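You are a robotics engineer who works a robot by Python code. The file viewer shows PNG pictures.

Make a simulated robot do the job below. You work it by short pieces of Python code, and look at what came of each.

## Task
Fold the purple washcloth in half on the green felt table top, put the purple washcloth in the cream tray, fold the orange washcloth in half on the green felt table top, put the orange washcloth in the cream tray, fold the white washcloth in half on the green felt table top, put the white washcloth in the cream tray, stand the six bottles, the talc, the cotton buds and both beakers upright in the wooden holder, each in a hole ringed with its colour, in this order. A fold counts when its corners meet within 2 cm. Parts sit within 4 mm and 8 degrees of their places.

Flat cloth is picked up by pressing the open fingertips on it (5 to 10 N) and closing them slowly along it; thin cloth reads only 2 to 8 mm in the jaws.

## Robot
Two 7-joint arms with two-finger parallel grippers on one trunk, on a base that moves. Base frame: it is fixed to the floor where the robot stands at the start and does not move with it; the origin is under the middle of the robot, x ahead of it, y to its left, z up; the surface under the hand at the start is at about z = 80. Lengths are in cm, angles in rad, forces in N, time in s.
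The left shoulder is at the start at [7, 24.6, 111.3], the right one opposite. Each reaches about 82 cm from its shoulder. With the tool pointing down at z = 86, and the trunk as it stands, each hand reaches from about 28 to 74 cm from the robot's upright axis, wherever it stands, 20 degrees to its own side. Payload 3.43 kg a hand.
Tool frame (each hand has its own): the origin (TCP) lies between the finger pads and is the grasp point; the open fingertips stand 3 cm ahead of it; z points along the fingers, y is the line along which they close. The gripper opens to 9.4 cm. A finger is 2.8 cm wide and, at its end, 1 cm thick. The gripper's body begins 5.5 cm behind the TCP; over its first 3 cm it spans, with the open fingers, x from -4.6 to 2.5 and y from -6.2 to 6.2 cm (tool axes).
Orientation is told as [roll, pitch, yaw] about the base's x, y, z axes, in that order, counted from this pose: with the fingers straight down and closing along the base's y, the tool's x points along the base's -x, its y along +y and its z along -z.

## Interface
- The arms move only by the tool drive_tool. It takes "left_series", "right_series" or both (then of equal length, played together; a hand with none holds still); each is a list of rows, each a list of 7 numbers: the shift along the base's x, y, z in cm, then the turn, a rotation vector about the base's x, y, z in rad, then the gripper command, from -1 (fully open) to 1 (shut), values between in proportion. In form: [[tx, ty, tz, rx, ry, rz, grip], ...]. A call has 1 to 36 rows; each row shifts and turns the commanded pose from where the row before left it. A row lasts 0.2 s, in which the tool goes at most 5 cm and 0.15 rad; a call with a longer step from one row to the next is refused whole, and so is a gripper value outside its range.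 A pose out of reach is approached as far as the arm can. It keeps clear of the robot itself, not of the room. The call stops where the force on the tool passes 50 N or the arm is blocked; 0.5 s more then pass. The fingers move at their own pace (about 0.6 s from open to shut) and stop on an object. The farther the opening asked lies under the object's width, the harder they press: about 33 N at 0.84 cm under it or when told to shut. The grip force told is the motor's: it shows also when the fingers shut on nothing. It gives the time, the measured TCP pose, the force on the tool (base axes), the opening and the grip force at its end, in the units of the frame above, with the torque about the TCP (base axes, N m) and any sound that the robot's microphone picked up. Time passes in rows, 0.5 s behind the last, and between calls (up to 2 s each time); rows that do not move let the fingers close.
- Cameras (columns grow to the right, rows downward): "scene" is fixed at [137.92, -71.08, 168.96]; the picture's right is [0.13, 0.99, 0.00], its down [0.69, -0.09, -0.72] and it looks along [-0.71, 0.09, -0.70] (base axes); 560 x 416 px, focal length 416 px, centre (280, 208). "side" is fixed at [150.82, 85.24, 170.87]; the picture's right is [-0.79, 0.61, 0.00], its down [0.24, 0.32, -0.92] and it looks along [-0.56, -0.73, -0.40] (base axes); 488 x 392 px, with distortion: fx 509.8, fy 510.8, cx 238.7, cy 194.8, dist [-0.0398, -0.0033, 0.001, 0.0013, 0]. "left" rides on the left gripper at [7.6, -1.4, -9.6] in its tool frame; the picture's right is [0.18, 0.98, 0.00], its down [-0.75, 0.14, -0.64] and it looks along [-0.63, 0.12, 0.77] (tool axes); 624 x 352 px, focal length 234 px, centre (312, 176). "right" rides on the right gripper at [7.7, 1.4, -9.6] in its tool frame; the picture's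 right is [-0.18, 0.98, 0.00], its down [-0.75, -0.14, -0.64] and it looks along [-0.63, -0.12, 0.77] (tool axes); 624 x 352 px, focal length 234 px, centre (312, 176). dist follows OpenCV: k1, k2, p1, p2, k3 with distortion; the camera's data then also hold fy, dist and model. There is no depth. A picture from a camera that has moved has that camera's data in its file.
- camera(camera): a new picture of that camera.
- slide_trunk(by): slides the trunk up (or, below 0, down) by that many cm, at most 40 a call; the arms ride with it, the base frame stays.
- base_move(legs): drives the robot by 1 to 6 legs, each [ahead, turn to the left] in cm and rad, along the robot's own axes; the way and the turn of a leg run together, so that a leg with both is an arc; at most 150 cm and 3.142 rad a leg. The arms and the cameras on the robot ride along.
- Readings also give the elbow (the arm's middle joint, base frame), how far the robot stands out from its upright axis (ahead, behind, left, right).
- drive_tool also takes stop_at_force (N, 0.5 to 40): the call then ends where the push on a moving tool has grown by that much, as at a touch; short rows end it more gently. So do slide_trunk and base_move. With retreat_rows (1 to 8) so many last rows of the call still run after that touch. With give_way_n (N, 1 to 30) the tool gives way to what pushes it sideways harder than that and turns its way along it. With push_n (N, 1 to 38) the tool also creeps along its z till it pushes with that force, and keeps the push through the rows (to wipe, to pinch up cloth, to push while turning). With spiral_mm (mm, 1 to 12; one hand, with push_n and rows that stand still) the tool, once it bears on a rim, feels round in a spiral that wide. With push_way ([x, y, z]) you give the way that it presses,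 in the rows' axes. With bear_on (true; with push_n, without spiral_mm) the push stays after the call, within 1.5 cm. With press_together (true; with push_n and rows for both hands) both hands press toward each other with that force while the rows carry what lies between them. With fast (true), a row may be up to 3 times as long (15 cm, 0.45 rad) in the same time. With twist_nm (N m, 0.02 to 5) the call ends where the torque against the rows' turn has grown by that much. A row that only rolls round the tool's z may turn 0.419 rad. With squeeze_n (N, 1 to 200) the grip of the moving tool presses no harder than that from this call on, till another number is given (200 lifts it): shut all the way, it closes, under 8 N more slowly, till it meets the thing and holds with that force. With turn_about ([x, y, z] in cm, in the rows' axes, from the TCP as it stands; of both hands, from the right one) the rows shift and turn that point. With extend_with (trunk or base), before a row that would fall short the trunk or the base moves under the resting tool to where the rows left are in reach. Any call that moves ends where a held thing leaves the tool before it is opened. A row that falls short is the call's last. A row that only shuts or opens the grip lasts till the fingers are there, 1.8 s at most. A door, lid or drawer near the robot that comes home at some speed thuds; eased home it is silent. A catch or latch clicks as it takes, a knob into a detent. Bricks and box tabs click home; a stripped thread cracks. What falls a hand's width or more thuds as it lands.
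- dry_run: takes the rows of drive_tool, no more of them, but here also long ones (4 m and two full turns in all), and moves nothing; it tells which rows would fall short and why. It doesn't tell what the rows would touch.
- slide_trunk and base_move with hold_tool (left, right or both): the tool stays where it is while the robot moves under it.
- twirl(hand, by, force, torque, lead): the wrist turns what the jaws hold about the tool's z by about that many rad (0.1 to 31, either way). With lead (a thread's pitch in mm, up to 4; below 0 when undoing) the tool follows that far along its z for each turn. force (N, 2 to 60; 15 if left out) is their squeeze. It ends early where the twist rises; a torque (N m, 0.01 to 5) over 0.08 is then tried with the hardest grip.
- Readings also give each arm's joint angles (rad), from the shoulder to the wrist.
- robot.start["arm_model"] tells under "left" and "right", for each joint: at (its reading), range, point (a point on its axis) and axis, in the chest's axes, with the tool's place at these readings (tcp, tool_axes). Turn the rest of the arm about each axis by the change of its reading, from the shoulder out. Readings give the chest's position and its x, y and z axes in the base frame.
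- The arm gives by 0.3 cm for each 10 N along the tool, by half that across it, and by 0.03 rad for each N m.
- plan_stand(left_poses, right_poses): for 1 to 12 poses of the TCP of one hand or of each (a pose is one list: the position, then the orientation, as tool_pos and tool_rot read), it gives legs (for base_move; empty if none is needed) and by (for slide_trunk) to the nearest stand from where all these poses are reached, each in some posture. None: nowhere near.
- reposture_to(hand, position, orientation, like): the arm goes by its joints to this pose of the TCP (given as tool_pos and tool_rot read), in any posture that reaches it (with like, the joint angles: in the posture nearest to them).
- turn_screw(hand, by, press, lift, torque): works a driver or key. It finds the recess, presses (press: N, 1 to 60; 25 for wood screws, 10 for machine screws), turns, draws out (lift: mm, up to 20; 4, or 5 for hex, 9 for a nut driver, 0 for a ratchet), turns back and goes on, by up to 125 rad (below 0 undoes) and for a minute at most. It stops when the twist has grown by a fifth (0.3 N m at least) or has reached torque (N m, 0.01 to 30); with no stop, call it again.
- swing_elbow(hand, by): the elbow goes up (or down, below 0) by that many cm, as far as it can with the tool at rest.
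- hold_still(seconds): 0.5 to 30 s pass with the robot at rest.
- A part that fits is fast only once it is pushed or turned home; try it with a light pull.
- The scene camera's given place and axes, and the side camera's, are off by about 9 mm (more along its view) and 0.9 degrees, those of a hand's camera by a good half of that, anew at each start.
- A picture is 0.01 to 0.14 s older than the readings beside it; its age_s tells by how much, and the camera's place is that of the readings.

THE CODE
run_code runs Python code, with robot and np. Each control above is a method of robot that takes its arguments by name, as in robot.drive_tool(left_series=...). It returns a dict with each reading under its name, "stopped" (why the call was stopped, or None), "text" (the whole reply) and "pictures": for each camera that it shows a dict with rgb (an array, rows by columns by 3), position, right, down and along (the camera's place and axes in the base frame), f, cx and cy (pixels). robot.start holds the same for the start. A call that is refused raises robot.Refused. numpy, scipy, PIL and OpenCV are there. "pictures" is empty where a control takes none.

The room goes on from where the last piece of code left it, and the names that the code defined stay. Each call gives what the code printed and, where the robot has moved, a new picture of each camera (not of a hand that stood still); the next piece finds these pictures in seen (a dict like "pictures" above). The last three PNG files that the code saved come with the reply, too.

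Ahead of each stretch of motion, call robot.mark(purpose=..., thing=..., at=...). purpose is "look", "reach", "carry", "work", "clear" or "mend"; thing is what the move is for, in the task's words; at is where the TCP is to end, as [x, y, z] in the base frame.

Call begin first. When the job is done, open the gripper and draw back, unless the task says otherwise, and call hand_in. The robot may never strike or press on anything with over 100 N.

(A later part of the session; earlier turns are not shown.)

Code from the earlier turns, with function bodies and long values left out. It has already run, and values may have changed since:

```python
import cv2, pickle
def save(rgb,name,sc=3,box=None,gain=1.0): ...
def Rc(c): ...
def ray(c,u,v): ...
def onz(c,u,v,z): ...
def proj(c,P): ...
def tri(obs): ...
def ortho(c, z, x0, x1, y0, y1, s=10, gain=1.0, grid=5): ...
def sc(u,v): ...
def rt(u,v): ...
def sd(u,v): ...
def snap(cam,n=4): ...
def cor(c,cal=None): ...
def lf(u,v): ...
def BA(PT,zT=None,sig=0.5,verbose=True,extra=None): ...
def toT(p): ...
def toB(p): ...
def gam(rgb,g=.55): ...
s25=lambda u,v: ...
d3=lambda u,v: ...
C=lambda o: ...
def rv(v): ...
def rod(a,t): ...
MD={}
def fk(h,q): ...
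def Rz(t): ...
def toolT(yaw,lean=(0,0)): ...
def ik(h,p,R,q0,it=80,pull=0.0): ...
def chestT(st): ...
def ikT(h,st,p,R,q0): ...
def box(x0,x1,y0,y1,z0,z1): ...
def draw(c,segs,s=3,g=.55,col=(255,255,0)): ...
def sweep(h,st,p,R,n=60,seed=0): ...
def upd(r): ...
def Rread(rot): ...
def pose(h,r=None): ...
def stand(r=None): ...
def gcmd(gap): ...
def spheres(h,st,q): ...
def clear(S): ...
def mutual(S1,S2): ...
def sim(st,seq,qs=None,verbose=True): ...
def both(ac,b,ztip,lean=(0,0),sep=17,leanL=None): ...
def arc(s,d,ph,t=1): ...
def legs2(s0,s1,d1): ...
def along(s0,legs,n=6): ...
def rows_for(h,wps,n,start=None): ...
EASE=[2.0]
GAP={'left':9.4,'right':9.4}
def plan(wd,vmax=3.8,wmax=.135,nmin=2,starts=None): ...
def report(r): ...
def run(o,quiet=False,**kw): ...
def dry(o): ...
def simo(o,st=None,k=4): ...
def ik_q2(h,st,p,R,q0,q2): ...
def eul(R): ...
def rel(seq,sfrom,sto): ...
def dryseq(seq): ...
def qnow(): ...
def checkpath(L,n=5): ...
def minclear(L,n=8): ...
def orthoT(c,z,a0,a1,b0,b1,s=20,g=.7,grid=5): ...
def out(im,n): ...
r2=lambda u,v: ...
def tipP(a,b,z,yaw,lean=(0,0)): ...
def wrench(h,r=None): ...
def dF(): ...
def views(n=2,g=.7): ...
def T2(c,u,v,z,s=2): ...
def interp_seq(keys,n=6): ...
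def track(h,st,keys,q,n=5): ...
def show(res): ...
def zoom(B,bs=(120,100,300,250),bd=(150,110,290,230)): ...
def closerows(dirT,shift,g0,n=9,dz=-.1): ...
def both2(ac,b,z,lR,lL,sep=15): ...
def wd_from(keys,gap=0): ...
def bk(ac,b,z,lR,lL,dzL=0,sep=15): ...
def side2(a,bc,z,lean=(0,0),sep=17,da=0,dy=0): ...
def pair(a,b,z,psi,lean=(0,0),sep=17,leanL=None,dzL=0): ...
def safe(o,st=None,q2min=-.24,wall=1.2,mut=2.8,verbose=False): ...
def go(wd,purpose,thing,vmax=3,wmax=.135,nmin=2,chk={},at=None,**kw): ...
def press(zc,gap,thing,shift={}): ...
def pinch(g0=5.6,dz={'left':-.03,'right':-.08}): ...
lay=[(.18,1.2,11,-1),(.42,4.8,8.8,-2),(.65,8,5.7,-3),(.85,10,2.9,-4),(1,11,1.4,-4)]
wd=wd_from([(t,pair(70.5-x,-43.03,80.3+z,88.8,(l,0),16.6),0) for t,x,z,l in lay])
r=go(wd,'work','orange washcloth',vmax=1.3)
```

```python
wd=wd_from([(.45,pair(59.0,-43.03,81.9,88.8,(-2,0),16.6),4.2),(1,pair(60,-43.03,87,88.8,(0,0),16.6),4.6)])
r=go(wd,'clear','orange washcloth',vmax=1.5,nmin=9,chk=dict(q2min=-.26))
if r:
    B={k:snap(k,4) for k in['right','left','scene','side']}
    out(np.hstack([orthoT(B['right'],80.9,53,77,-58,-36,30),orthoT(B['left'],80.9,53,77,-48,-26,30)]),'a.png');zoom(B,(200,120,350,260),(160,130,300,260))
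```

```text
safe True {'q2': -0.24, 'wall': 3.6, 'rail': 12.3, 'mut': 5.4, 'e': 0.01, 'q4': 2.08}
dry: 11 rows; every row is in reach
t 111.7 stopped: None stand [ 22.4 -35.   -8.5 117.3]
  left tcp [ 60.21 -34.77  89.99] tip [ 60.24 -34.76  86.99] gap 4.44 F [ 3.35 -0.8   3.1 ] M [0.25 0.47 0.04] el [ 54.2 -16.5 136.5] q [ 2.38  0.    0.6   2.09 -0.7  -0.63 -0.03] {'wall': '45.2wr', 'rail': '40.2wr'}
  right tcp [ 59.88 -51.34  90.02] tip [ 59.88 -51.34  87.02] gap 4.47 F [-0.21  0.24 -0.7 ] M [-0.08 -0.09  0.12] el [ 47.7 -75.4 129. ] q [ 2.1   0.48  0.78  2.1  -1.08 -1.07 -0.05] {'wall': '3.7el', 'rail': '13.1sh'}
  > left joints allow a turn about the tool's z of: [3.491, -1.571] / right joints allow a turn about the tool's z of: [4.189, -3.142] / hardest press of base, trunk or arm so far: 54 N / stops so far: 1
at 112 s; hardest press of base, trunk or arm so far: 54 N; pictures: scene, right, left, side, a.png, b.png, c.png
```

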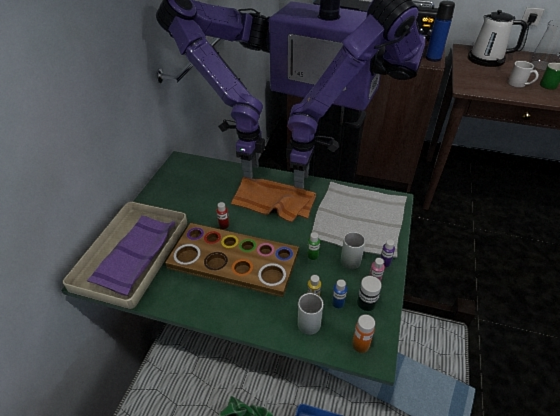

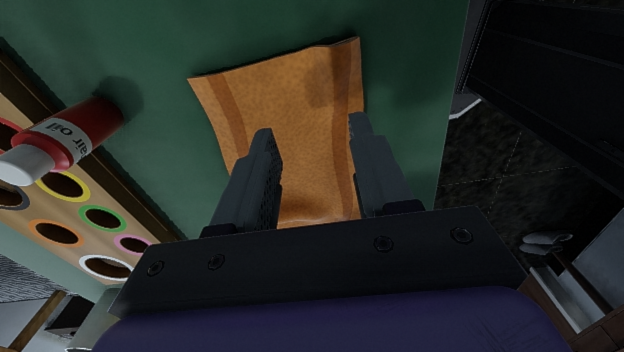

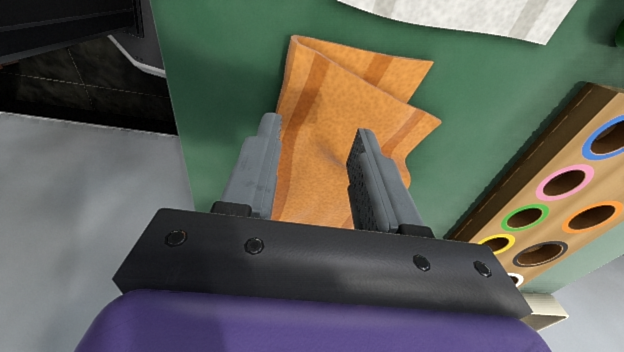

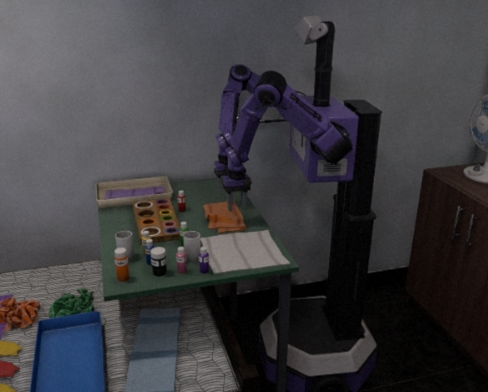

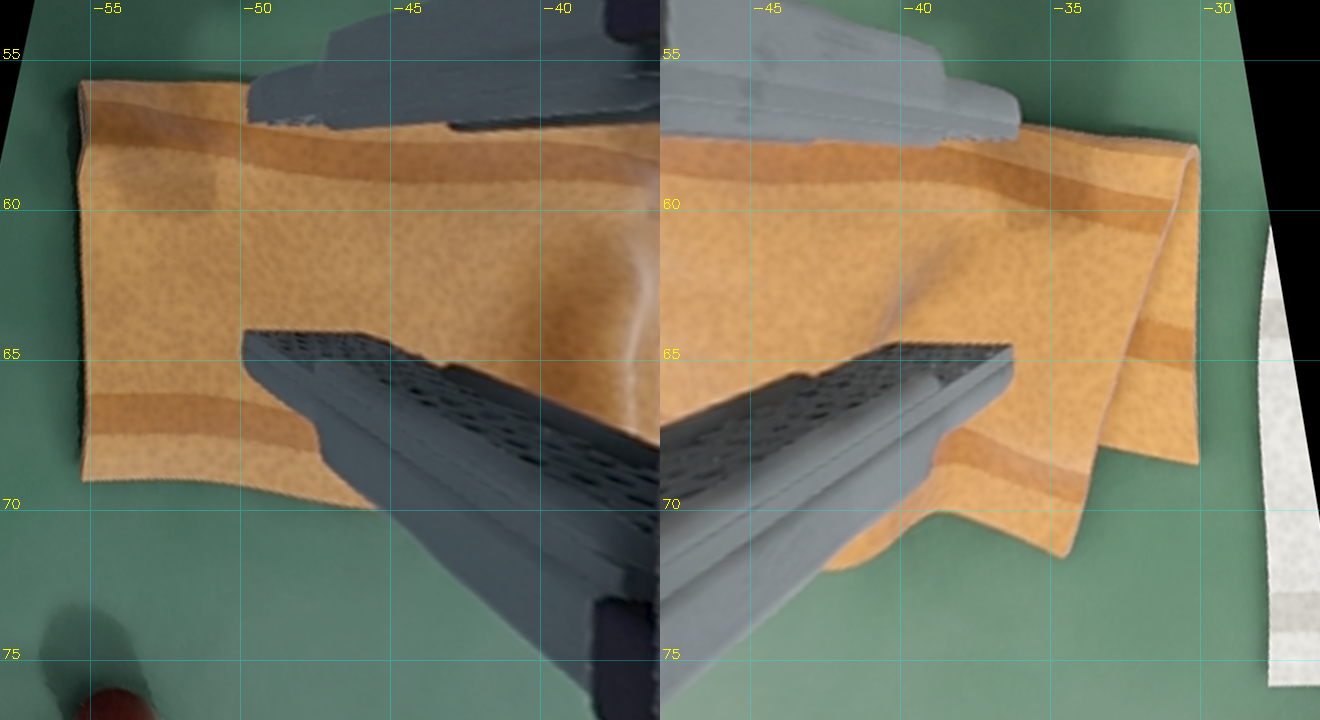

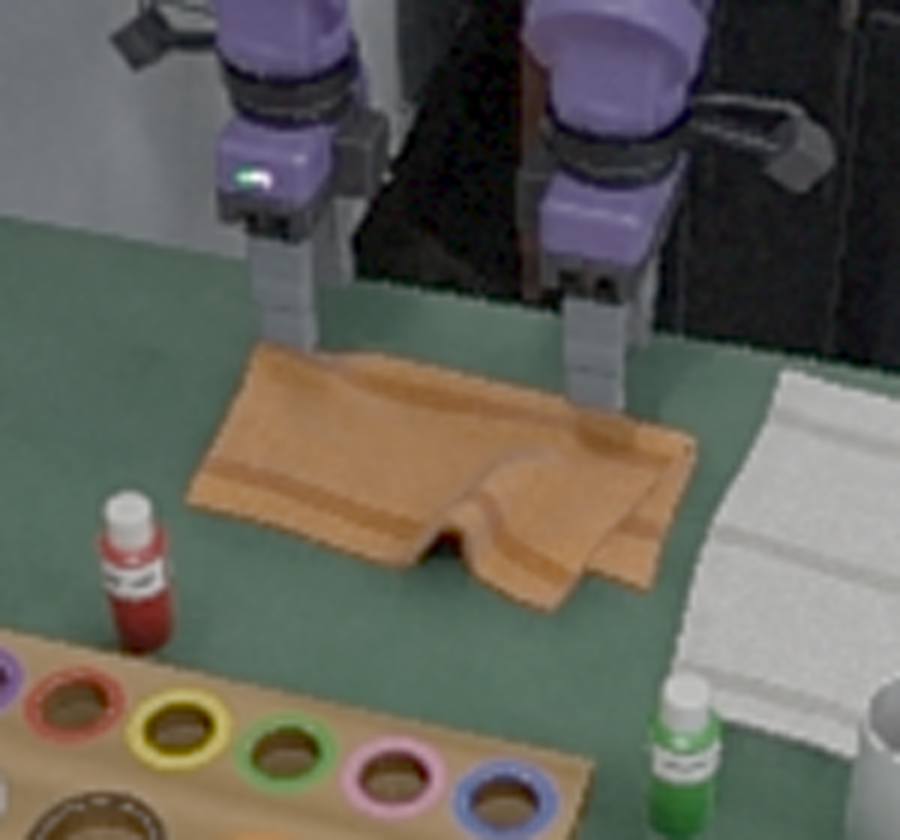

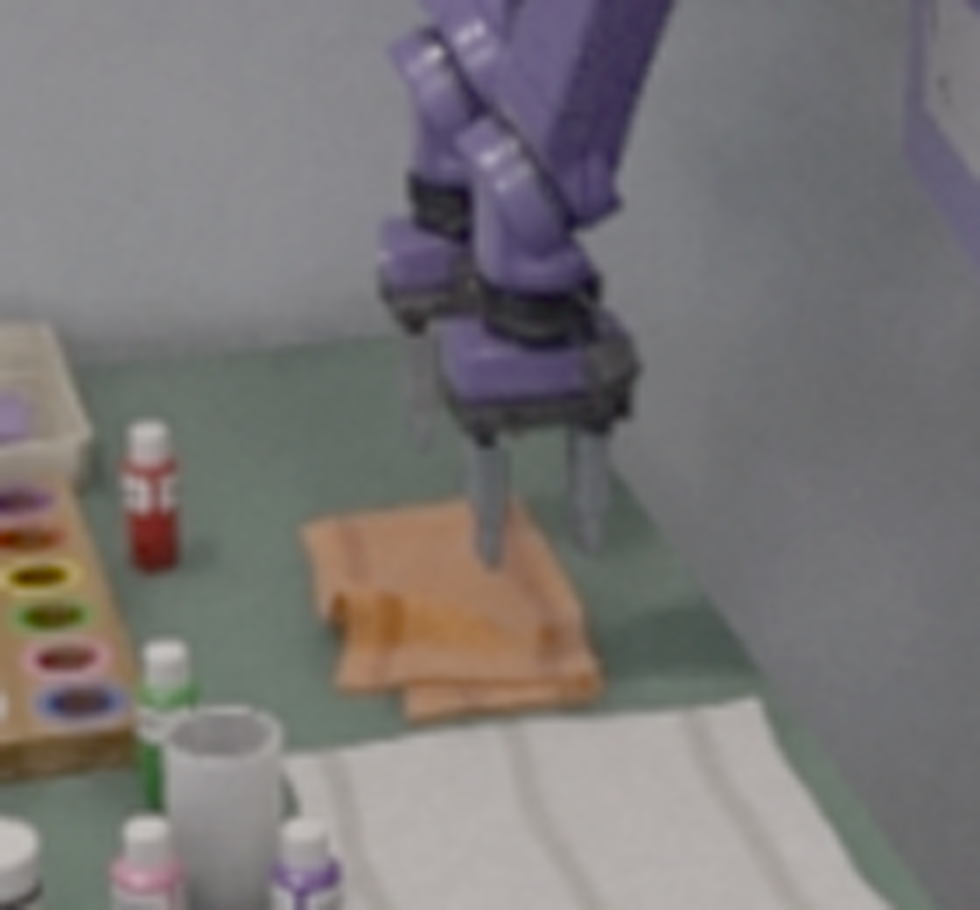

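```python
B={k:snap(k,8) for k in['right','left','scene','side']}
save(gam(B['right']['rgb'],.6),'a.png',7,(170,20,390,150));save(B['left']['rgb'],'b.png',6,(260,20,470,230))
out(orthoT(B['scene'],80.7,52,76,-58,-26,36),'c.png')
```

```text
at 112 s; hardest press of base, trunk or arm so far: 54 N; pictures: a.png, b.png, c.png
```

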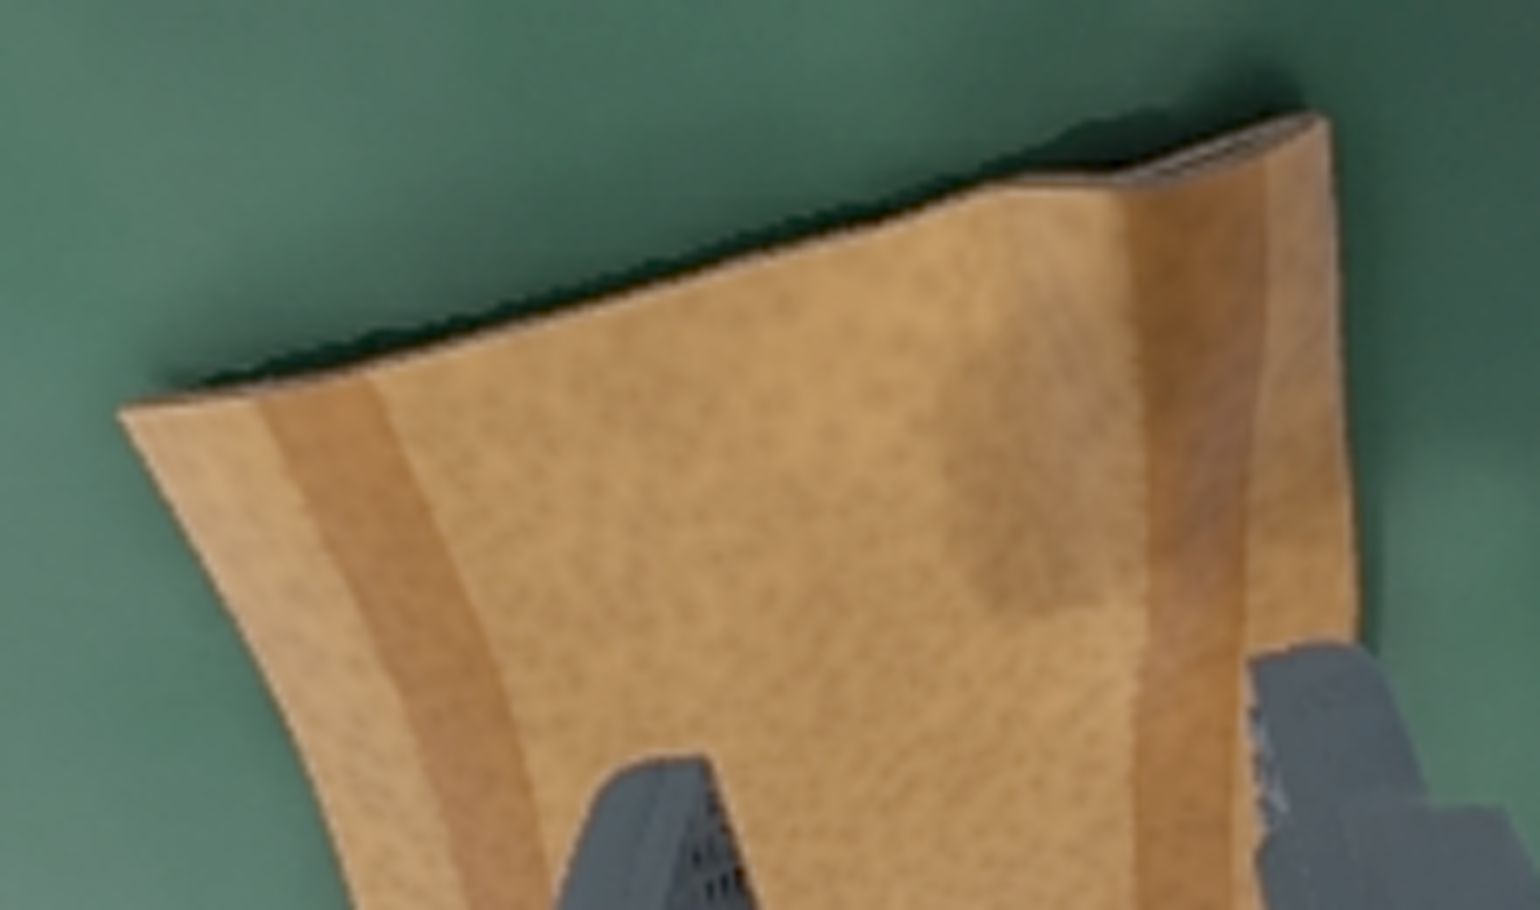

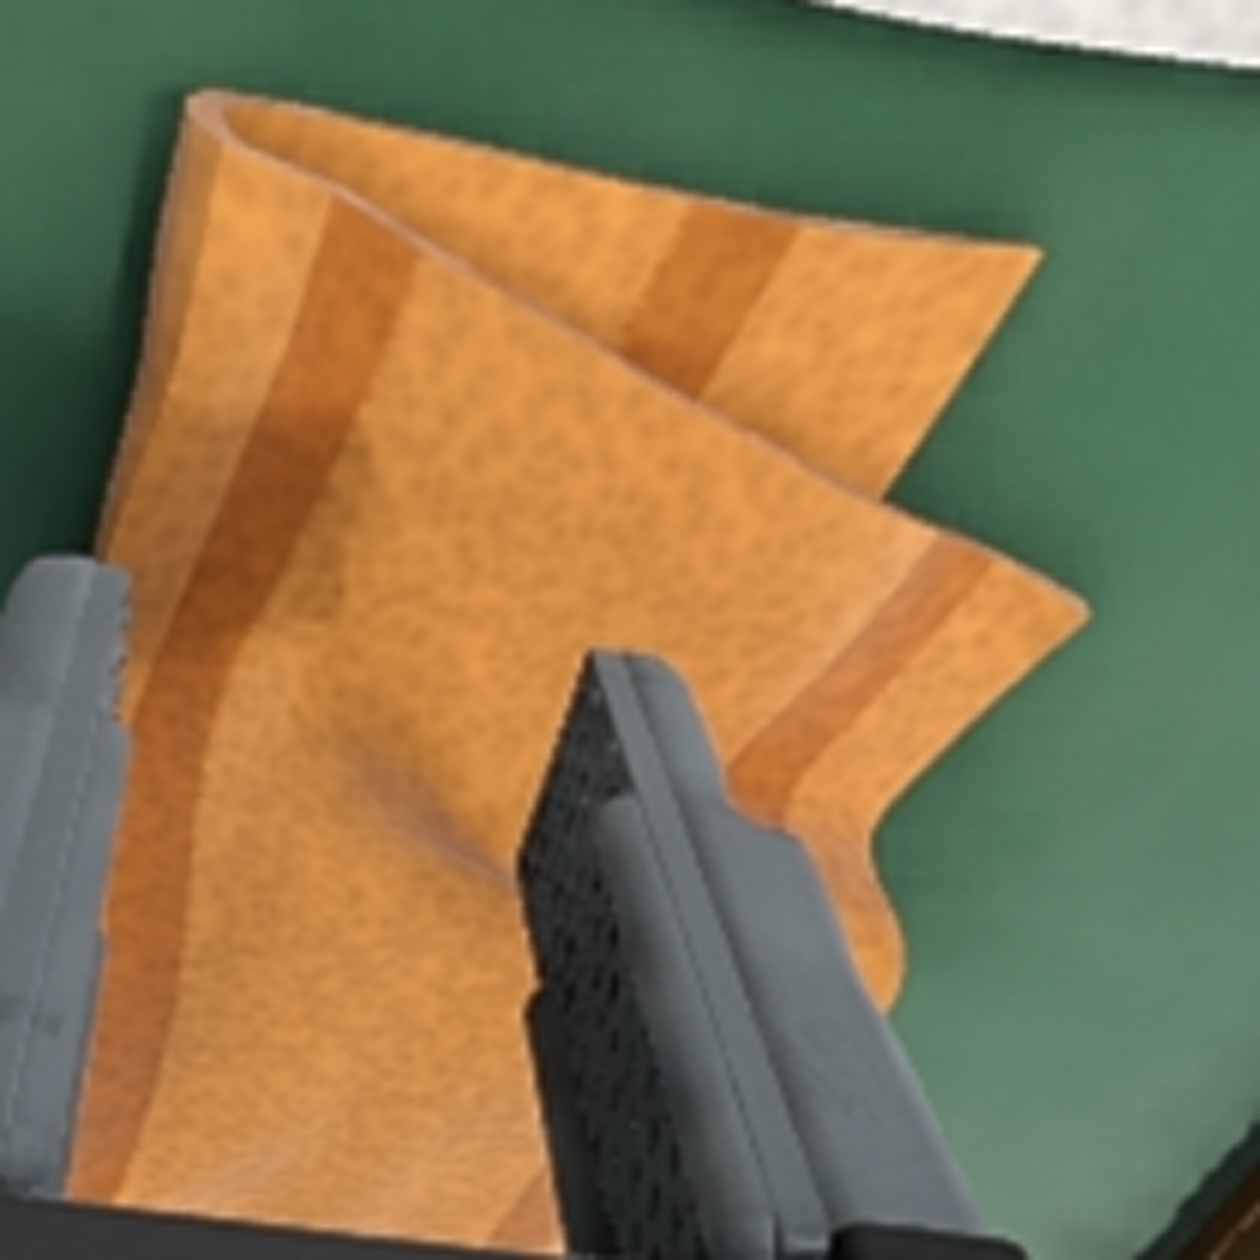

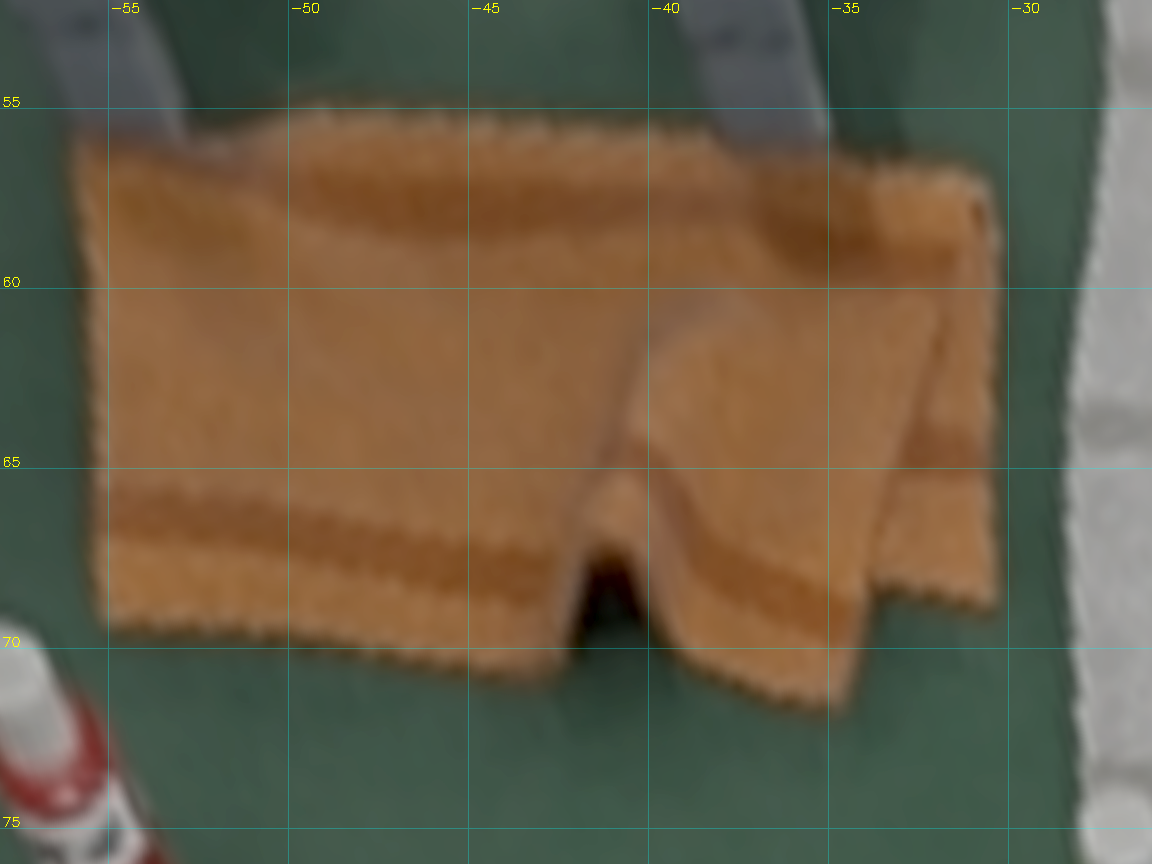

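```python
Z0={h:wrench(h) for h in MD}
wd={'right':[(.6,*tipP(62.8,-51,83,89),6),(1,*tipP(62.8,-51,80.48,89),6)],'left':[(.6,*tipP(64.8,-36,84,-105),2),(1,*tipP(64.8,-36,80.62,-107),2)]}
EASE[0]=3
r=go(wd,'mend','orange washcloth',vmax=1.3,chk=dict(mut=2.5));EASE[0]=2
if r: dF();B=views(2);zoom(B,(200,120,350,260),(160,130,300,260))
```

```text
safe True {'q2': -0.0, 'wall': 3.7, 'rail': 10.9, 'mut': 3.9, 'e': 0.01, 'q4': 1.84}
dry: 12 rows; every row is in reach
t 114.8 stopped: None stand [ 22.3 -35.   -8.5 117.3]
  left tcp [ 64.84 -35.98  83.76] tip [ 64.83 -35.99  80.76] gap 2.03 F [ 4.69 -0.9   9.1 ] M [0.36 0.57 0.07] el [ 58.8 -17.  129.8] q [ 2.1   0.01  0.57  1.84 -0.82 -0.68 -0.33] {'wall': '44.1wr', 'rail': '41.1wr'}
  right tcp [ 62.81 -50.99  83.67] tip [ 62.82 -50.99  80.67] gap 6.06 F [-0.11 -0.8   5.4 ] M [-0.06 -0.06  0.16] el [ 50.6 -73.5 124.3] q [ 1.91  0.4   0.77  1.91 -1.19 -0.99 -0.1 ] {'wall': '5.6el', 'rail': '10.7el'}
  > left joints allow a turn about the tool's z of: [2.967, -1.92] / right joints allow a turn about the tool's z of: [4.189, -2.967] / hardest press of base, trunk or arm so far: 54 N / stops so far: 1
 d left [ 1.34 -0.1   6.    0.11  0.1   0.03]
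 d right [ 0.1  -1.04  6.1   0.02  0.03  0.04]
at 115 s; hardest press of base, trunk or arm so far: 54 N; pictures: scene, right, left, side, a.png, b.png, c.png
```

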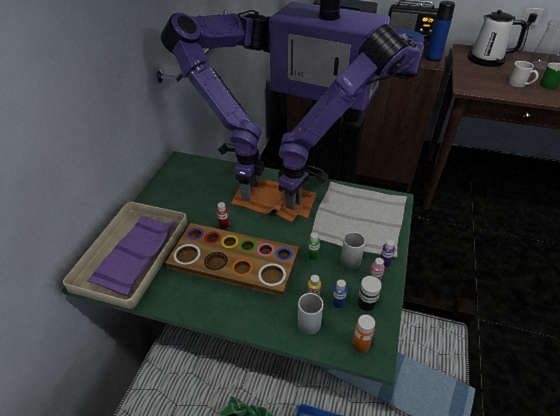

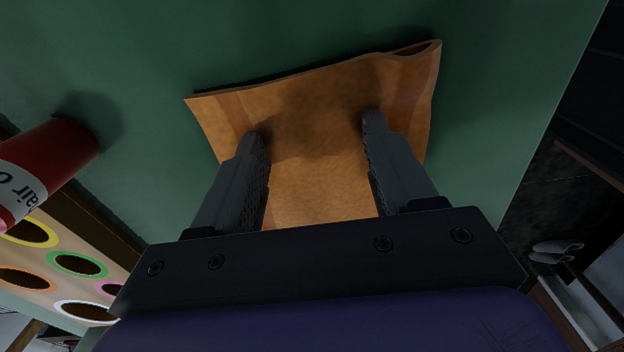

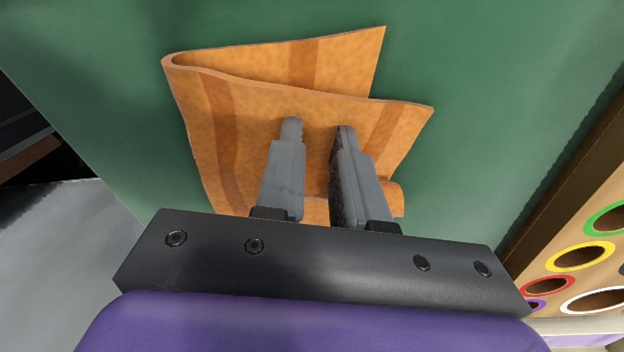

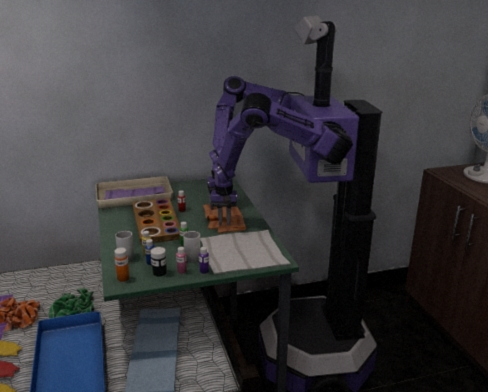

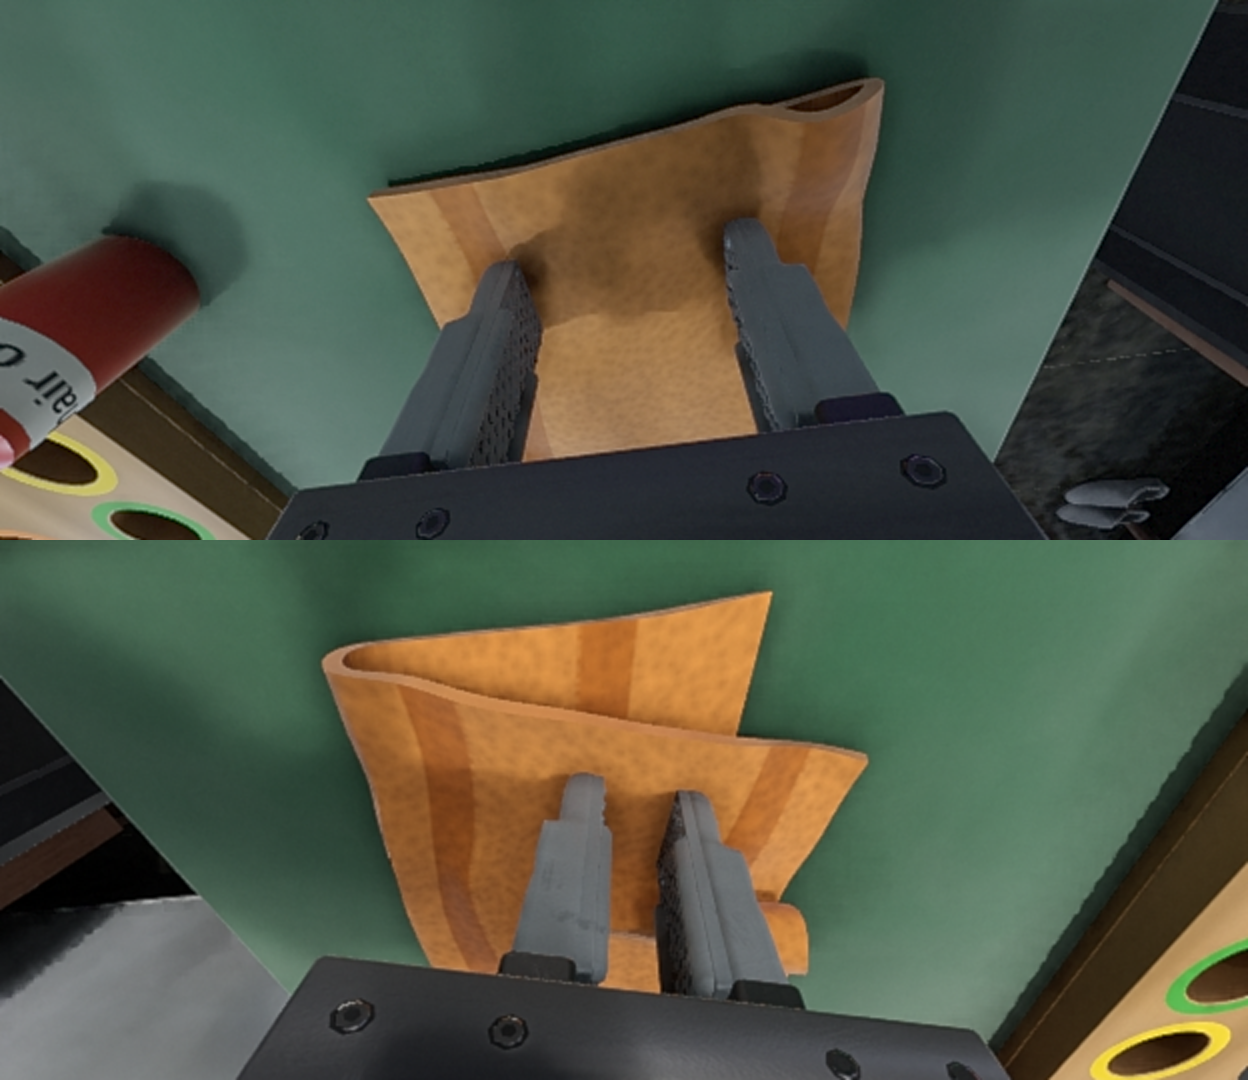

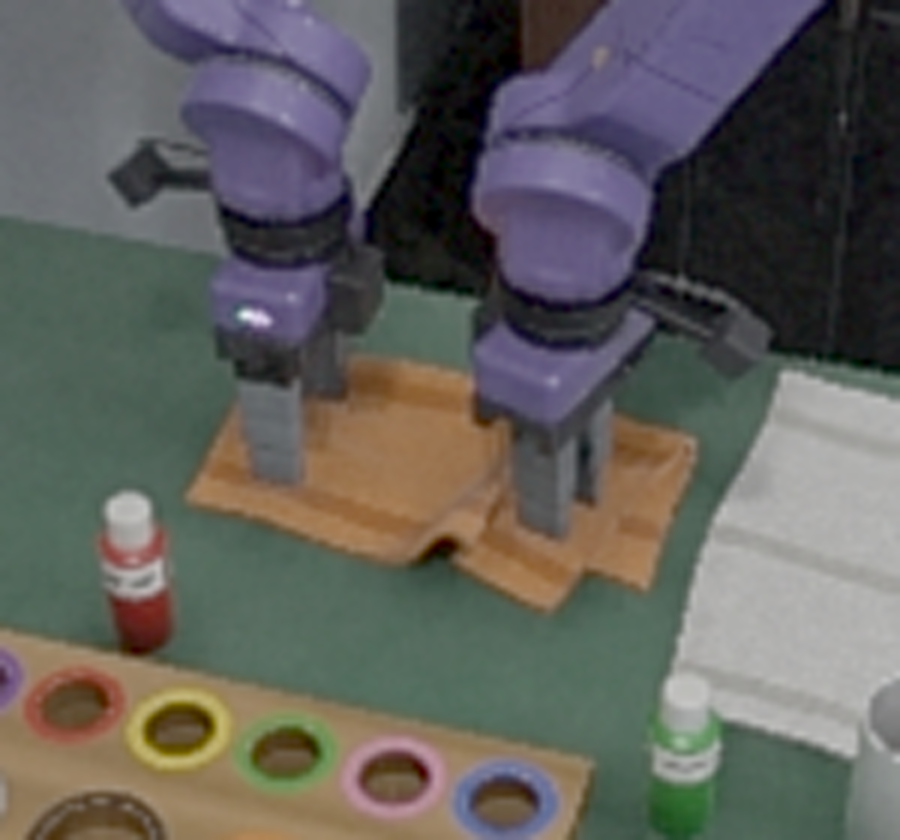

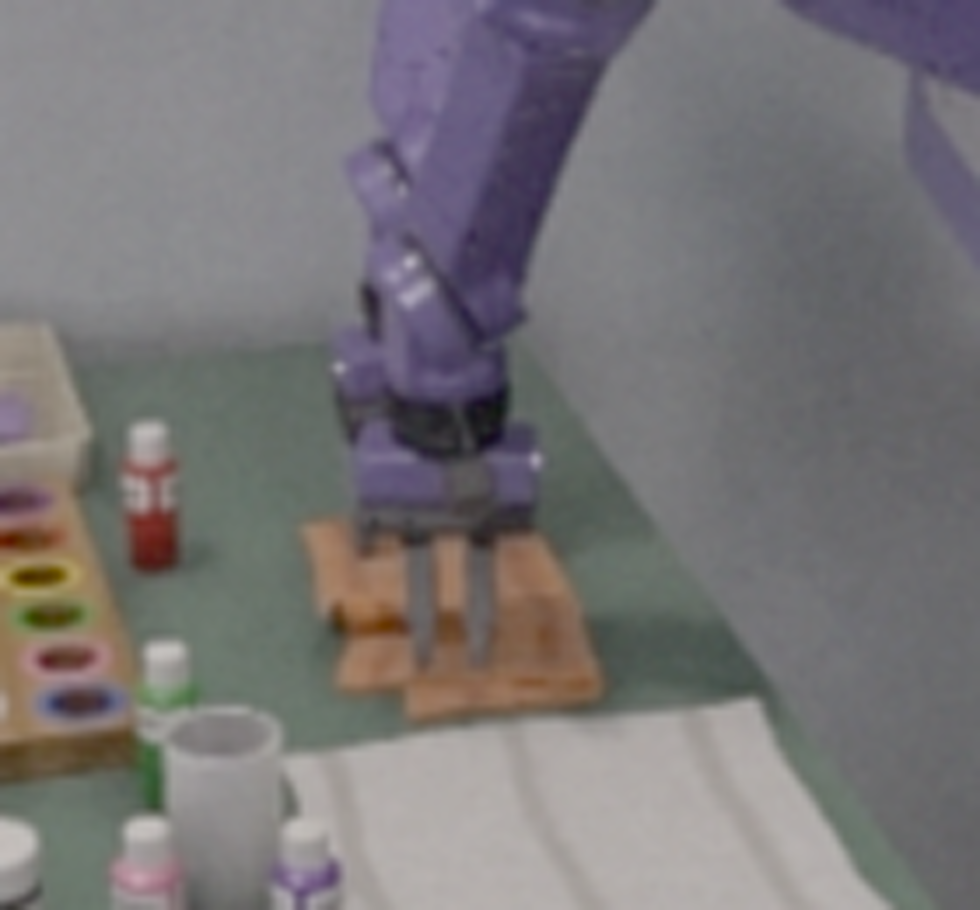

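```python
def rawmove(h,dT,rotz=0,n=8,gap=None,pre=None):
    g=gcmd(GAP[h] if gap is None else gap); rows=[]
    if pre is not None: rows.append([*toB(pre),0,0,0,g])
    w=np.sin(np.pi*(np.arange(n)+.5)/n); w/=w.sum()
    rows+=[[*(toB(dT)*x),0,0,np.radians(rotz)*x,g] for x in w]
    return np.array(rows,float).tolist()
robot.mark(purpose='mend',thing='orange washcloth',at=toB([63.3,-33.4,83.8]).tolist())
r=upd(robot.drive_tool(left_series=rawmove('left',[-.7,1.35,0],8.5,6,pre=[0,0,.1])));report(r);dF()
B={k:snap(k,3) for k in['left','scene']}
out(np.hstack([orthoT(B['left'],80.7,53,77,-48,-26,30),orthoT(B['scene'],80.7,53,77,-58,-26,30)]),'a.png')
```

```text
t 116.8 stopped: None stand [ 22.4 -35.   -8.5 117.3]
  left tcp [ 64.09 -34.69  83.8 ] tip [ 64.09 -34.7   80.8 ] gap 2.03 F [ 5.29 -2.92  6.9 ] M [0.23 0.52 0.03] el [ 58.  -17.4 131. ] q [ 2.15 -0.02  0.52  1.9  -0.81 -0.59 -0.21] {'wall': '45.4wr', 'rail': '42.0wr'}
  right tcp [ 62.77 -50.97  83.69] tip [ 62.77 -50.97  80.69] gap 5.8 F [-0.58  0.09  3.9 ] M [-0.09 -0.11  0.14] el [ 50.6 -73.5 124.4] q [ 1.91  0.4   0.77  1.91 -1.19 -1.   -0.1 ] {'wall': '5.6el', 'rail': '10.8el'}
  > left joints allow a turn about the tool's z of: [3.142, -1.745] / hardest press of base, trunk or arm so far: 54 N / stops so far: 1
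 d left [ 1.95 -2.12  3.8  -0.02  0.05 -0.01]
 d right [-0.37 -0.15  4.6  -0.01 -0.03  0.02]
at 117 s; hardest press of base, trunk or arm so far: 54 N; pictures: scene, left, side, a.png
```

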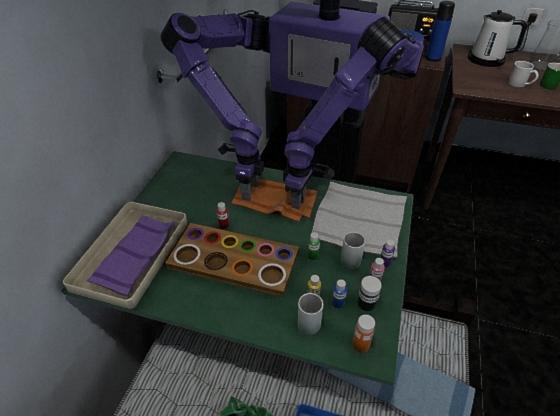

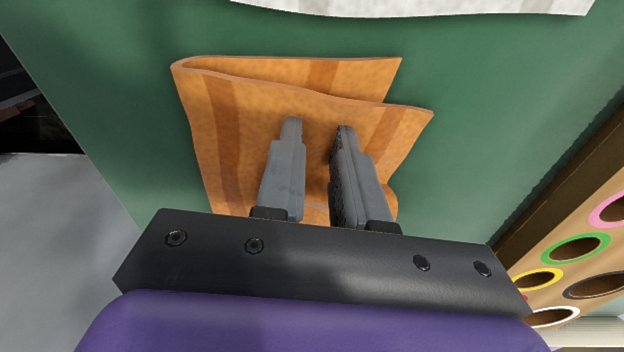

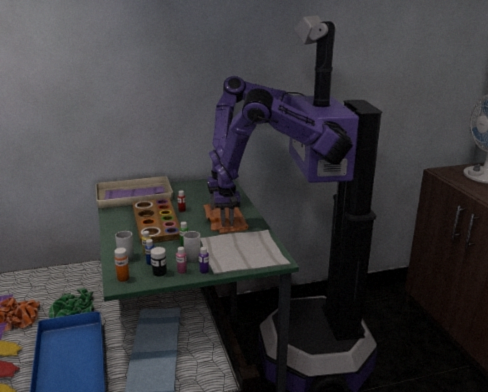

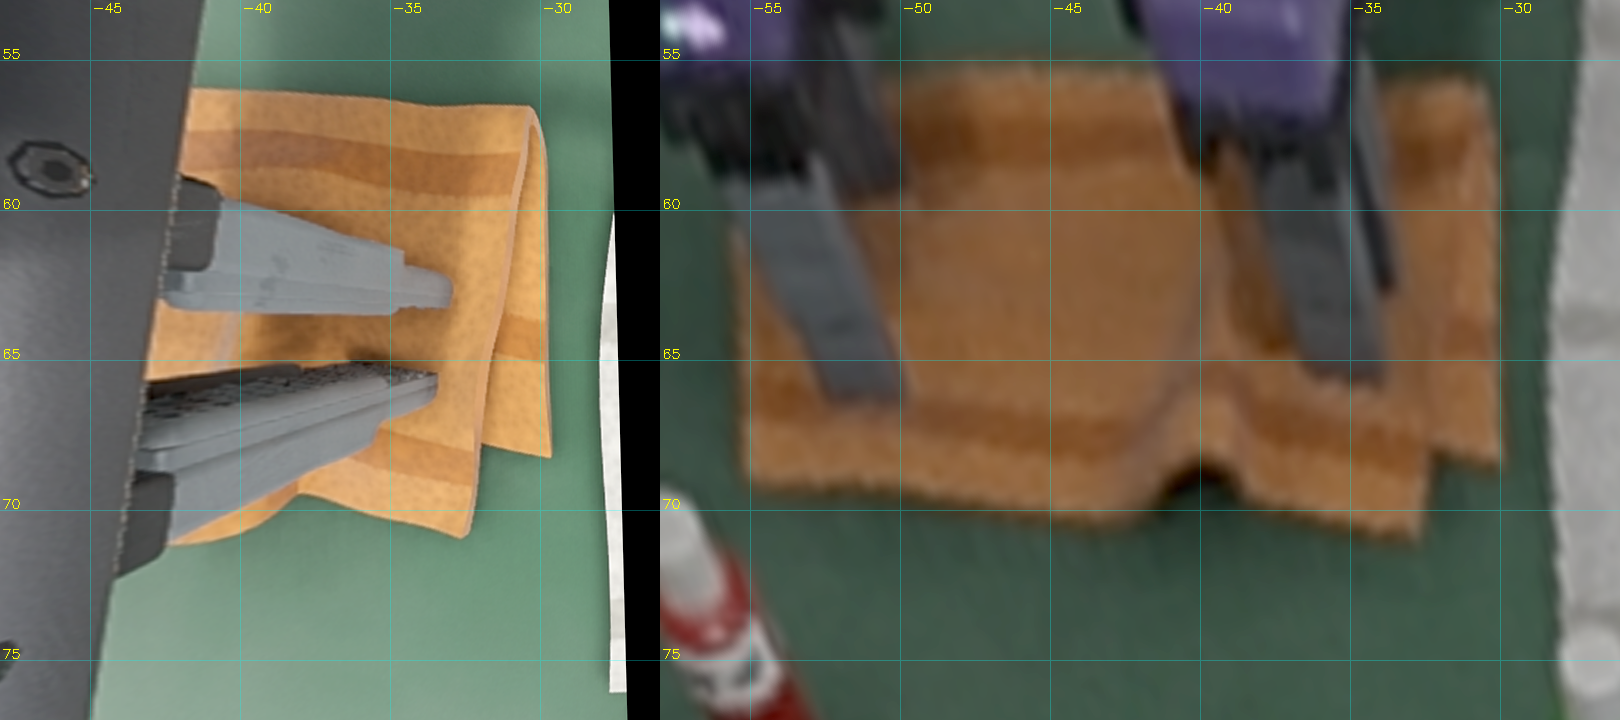

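```python
r=upd(robot.drive_tool(left_series=rawmove('left',[-1.8,1.45,0],8.5,8),right_series=rawmove('right',[-.9,0,0],0,8,gap=5.8)));report(r);dF()
B={k:snap(k,3) for k in['left','right','scene']}
out(np.hstack([orthoT(B['right'],80.7,52,74,-58,-40,36),orthoT(B['left'],80.7,52,74,-45,-26,36)]),'a.png');out(orthoT(B['scene'],80.7,52,74,-58,-26,30),'b.png')
```

```text
t 118.7 stopped: None stand [ 22.4 -35.   -8.5 117.3]
  left tcp [ 62.45 -33.22  83.8 ] tip [ 62.44 -33.23  80.8 ] gap 2.03 F [ 6.06 -3.47  6.6 ] M [0.16 0.49 0.02] el [ 57.2 -17.8 132.2] q [ 2.2  -0.04  0.48  1.98 -0.82 -0.51 -0.07] {'wall': '46.9wr', 'rail': '42.8wr'}
  right tcp [ 62.09 -50.97  83.68] tip [ 62.1  -50.96  80.68] gap 5.74 F [3.65 1.92 4.5 ] M [ 0.02 -0.13  0.15] el [ 50.5 -73.7 124.7] q [ 1.92  0.4   0.76  1.94 -1.21 -0.98 -0.08] {'wall': '5.5el', 'rail': '11.0el'}
  > left joints allow a turn about the tool's z of: [3.316, -1.571] / right joints allow a turn about the tool's z of: [4.189, -2.967] / hardest press of base, trunk or arm so far: 54 N / stops so far: 1
 d left [ 2.71 -2.68  3.5  -0.09  0.02 -0.02]
 d right [ 3.85  1.68  5.2   0.1  -0.04  0.03]
at 119 s; hardest press of base, trunk or arm so far: 54 N; pictures: scene, right, left, side, a.png, b.png
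```

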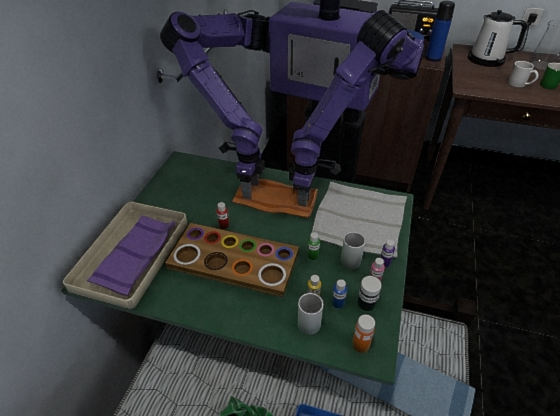

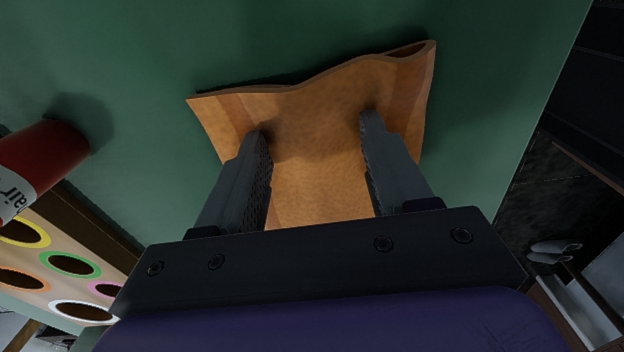

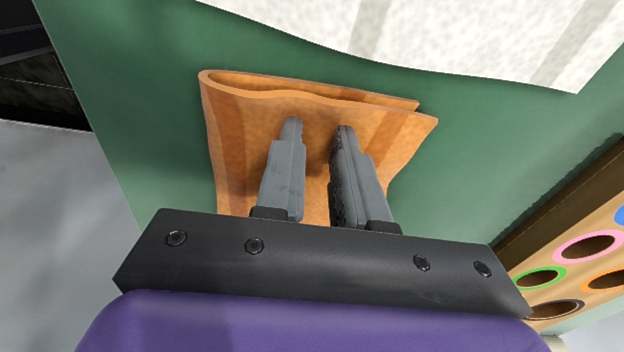

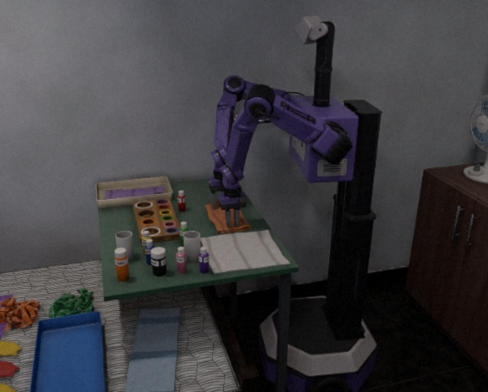

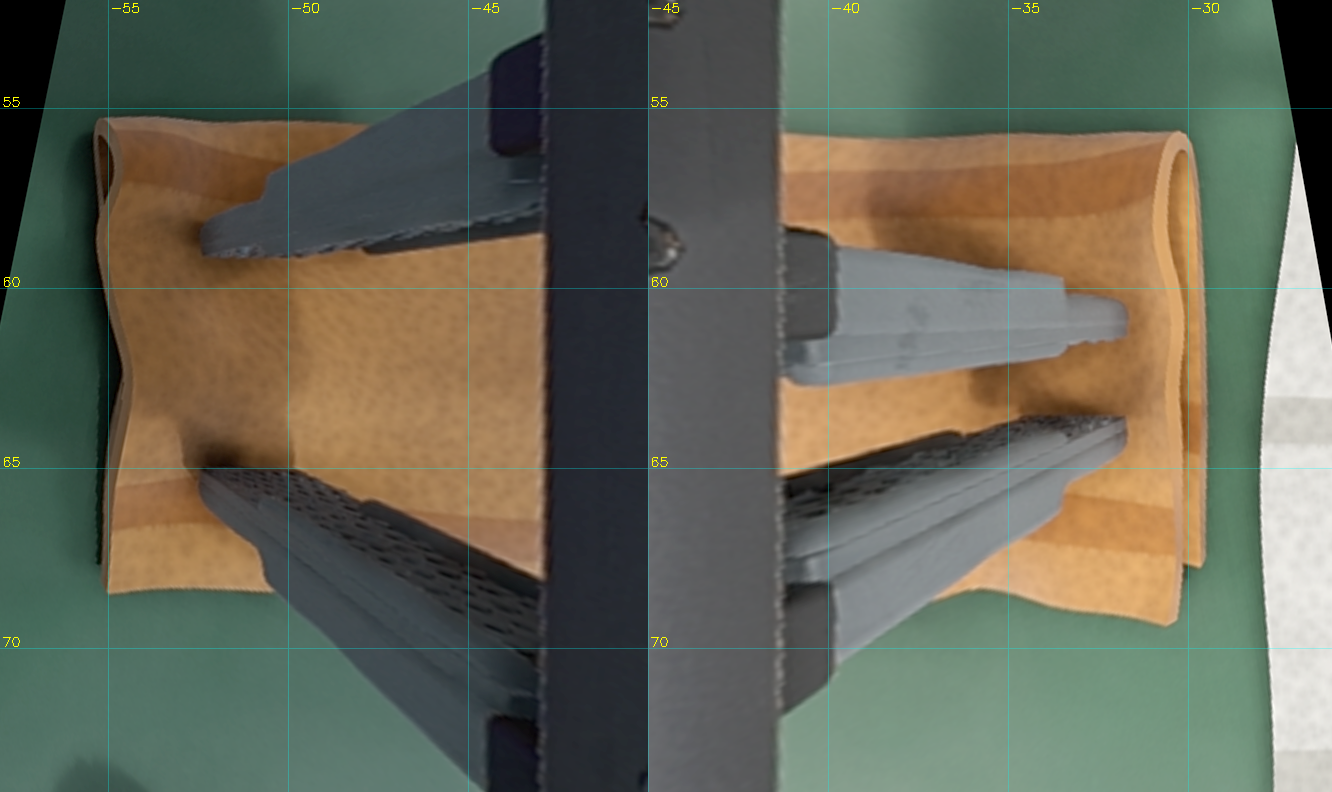

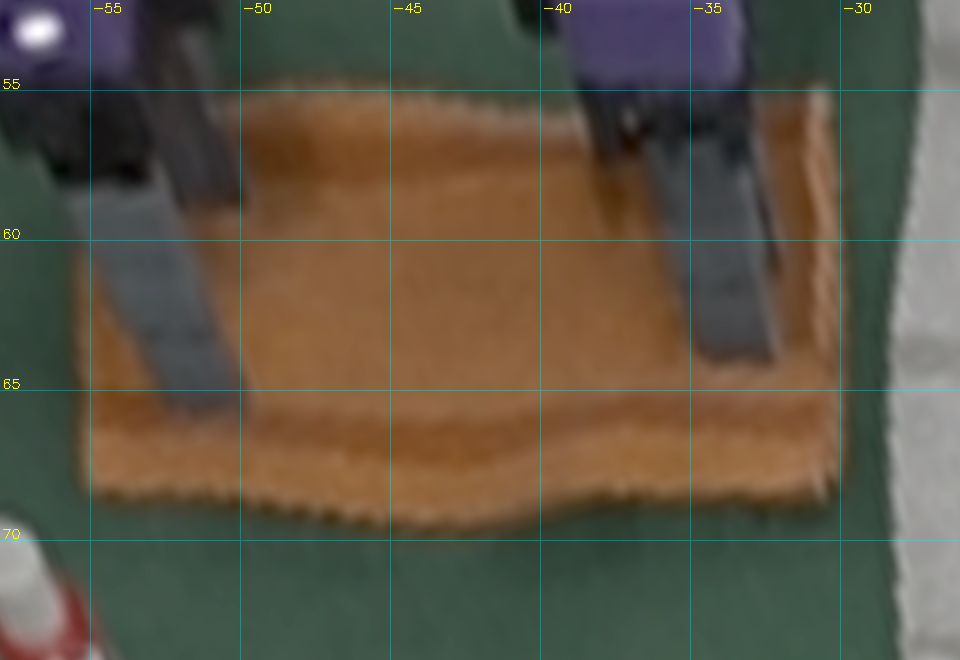

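```python
r=upd(robot.drive_tool(left_series=rawmove('left',[-.8,.05,0],0,4)));report(r)
GAP['right']=5.8
wd={'right':[(.35,*tipP(62.0,-51,83.3,89),5.8),(1,*tipP(59.5,-50.8,86,89),4.4)],'left':[(.35,*tipP(61.6,-33.2,83.3,-90),2),(1,*tipP(59.5,-34.7,86,-90),4.4)]}
r=go(wd,'clear','orange washcloth',vmax=1.5)
B={k:snap(k,4) for k in['left','right','scene']}
out(np.hstack([orthoT(B['right'],80.8,52,74,-58,-40,36),orthoT(B['left'],80.8,52,74,-45,-26,36)]),'a.png');out(orthoT(B['scene'],80.8,52,74,-58,-26,30),'b.png')
out(np.vstack([cv2.resize(gam(B['right']['rgb'][20:130,170:400],.6),None,fx=6,fy=6,interpolation=cv2.INTER_CUBIC),cv2.resize(B['left']['rgb'][10:120,230:460],None,fx=6,fy=6,interpolation=cv2.INTER_CUBIC)]),'c.png')
```

```text
t 119.9 stopped: None stand [ 22.4 -35.   -8.5 117.3]
  left tcp [ 61.57 -33.13  83.81] tip [ 61.57 -33.15  80.81] gap 2.03 F [ 5.87 -3.01  6.3 ] M [0.16 0.4  0.03] el [ 56.7 -18.4 132.7] q [ 2.22 -0.06  0.48  2.02 -0.83 -0.48 -0.05] {'wall': '47.0wr', 'rail': '42.6wr'}
  right tcp [ 62.07 -50.96  83.68] tip [ 62.09 -50.96  80.68] gap 5.74 F [2.79 1.89 4.8 ] M [ 0.05 -0.16  0.16] el [ 50.5 -73.7 124.7] q [ 1.92  0.4   0.76  1.95 -1.21 -0.98 -0.08] {'wall': '5.5el', 'rail': '11.0el'}
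  > left joints allow a turn about the tool's z of: [3.316, -1.571] / hardest press of base, trunk or arm so far: 54 N / stops so far: 1
safe True {'q2': -0.06, 'wall': 4.1, 'rail': 11.0, 'mut': 4.9, 'e': 0.01, 'q4': 1.94}
dry: 6 rows; every row is in reach
t 121.9 stopped: None stand [ 22.4 -35.   -8.5 117.2]
  left tcp [ 59.39 -34.67  88.91] tip [ 59.39 -34.66  85.91] gap 4.44 F [ 3.85 -0.7   3.6 ] M [0.24 0.56 0.04] el [ 54.3 -17.4 136.2] q [ 2.37 -0.03  0.59  2.1  -0.71 -0.59 -0.01] {'wall': '45.3wr', 'rail': '40.1wr'}
  right tcp [ 59.34 -50.85  88.84] tip [ 59.34 -50.86  85.84] gap 4.55 F [-0.09 -0.04 -0.8 ] M [-0.03 -0.08  0.13] el [ 48.2 -75.1 128.3] q [ 2.07  0.47  0.78  2.11 -1.12 -1.05 -0.02] {'wall': '4.1el', 'rail': '13.1up'}
  > left joints allow a turn about the tool's z of: [3.491, -1.396] / right joints allow a turn about the tool's z of: [4.189, -3.142] / hardest press of base, trunk or arm so far: 54 N / stops so far: 1
at 122 s; hardest press of base, trunk or arm so far: 54 N; pictures: scene, right, left, side, a.png, b.png, c.png
```

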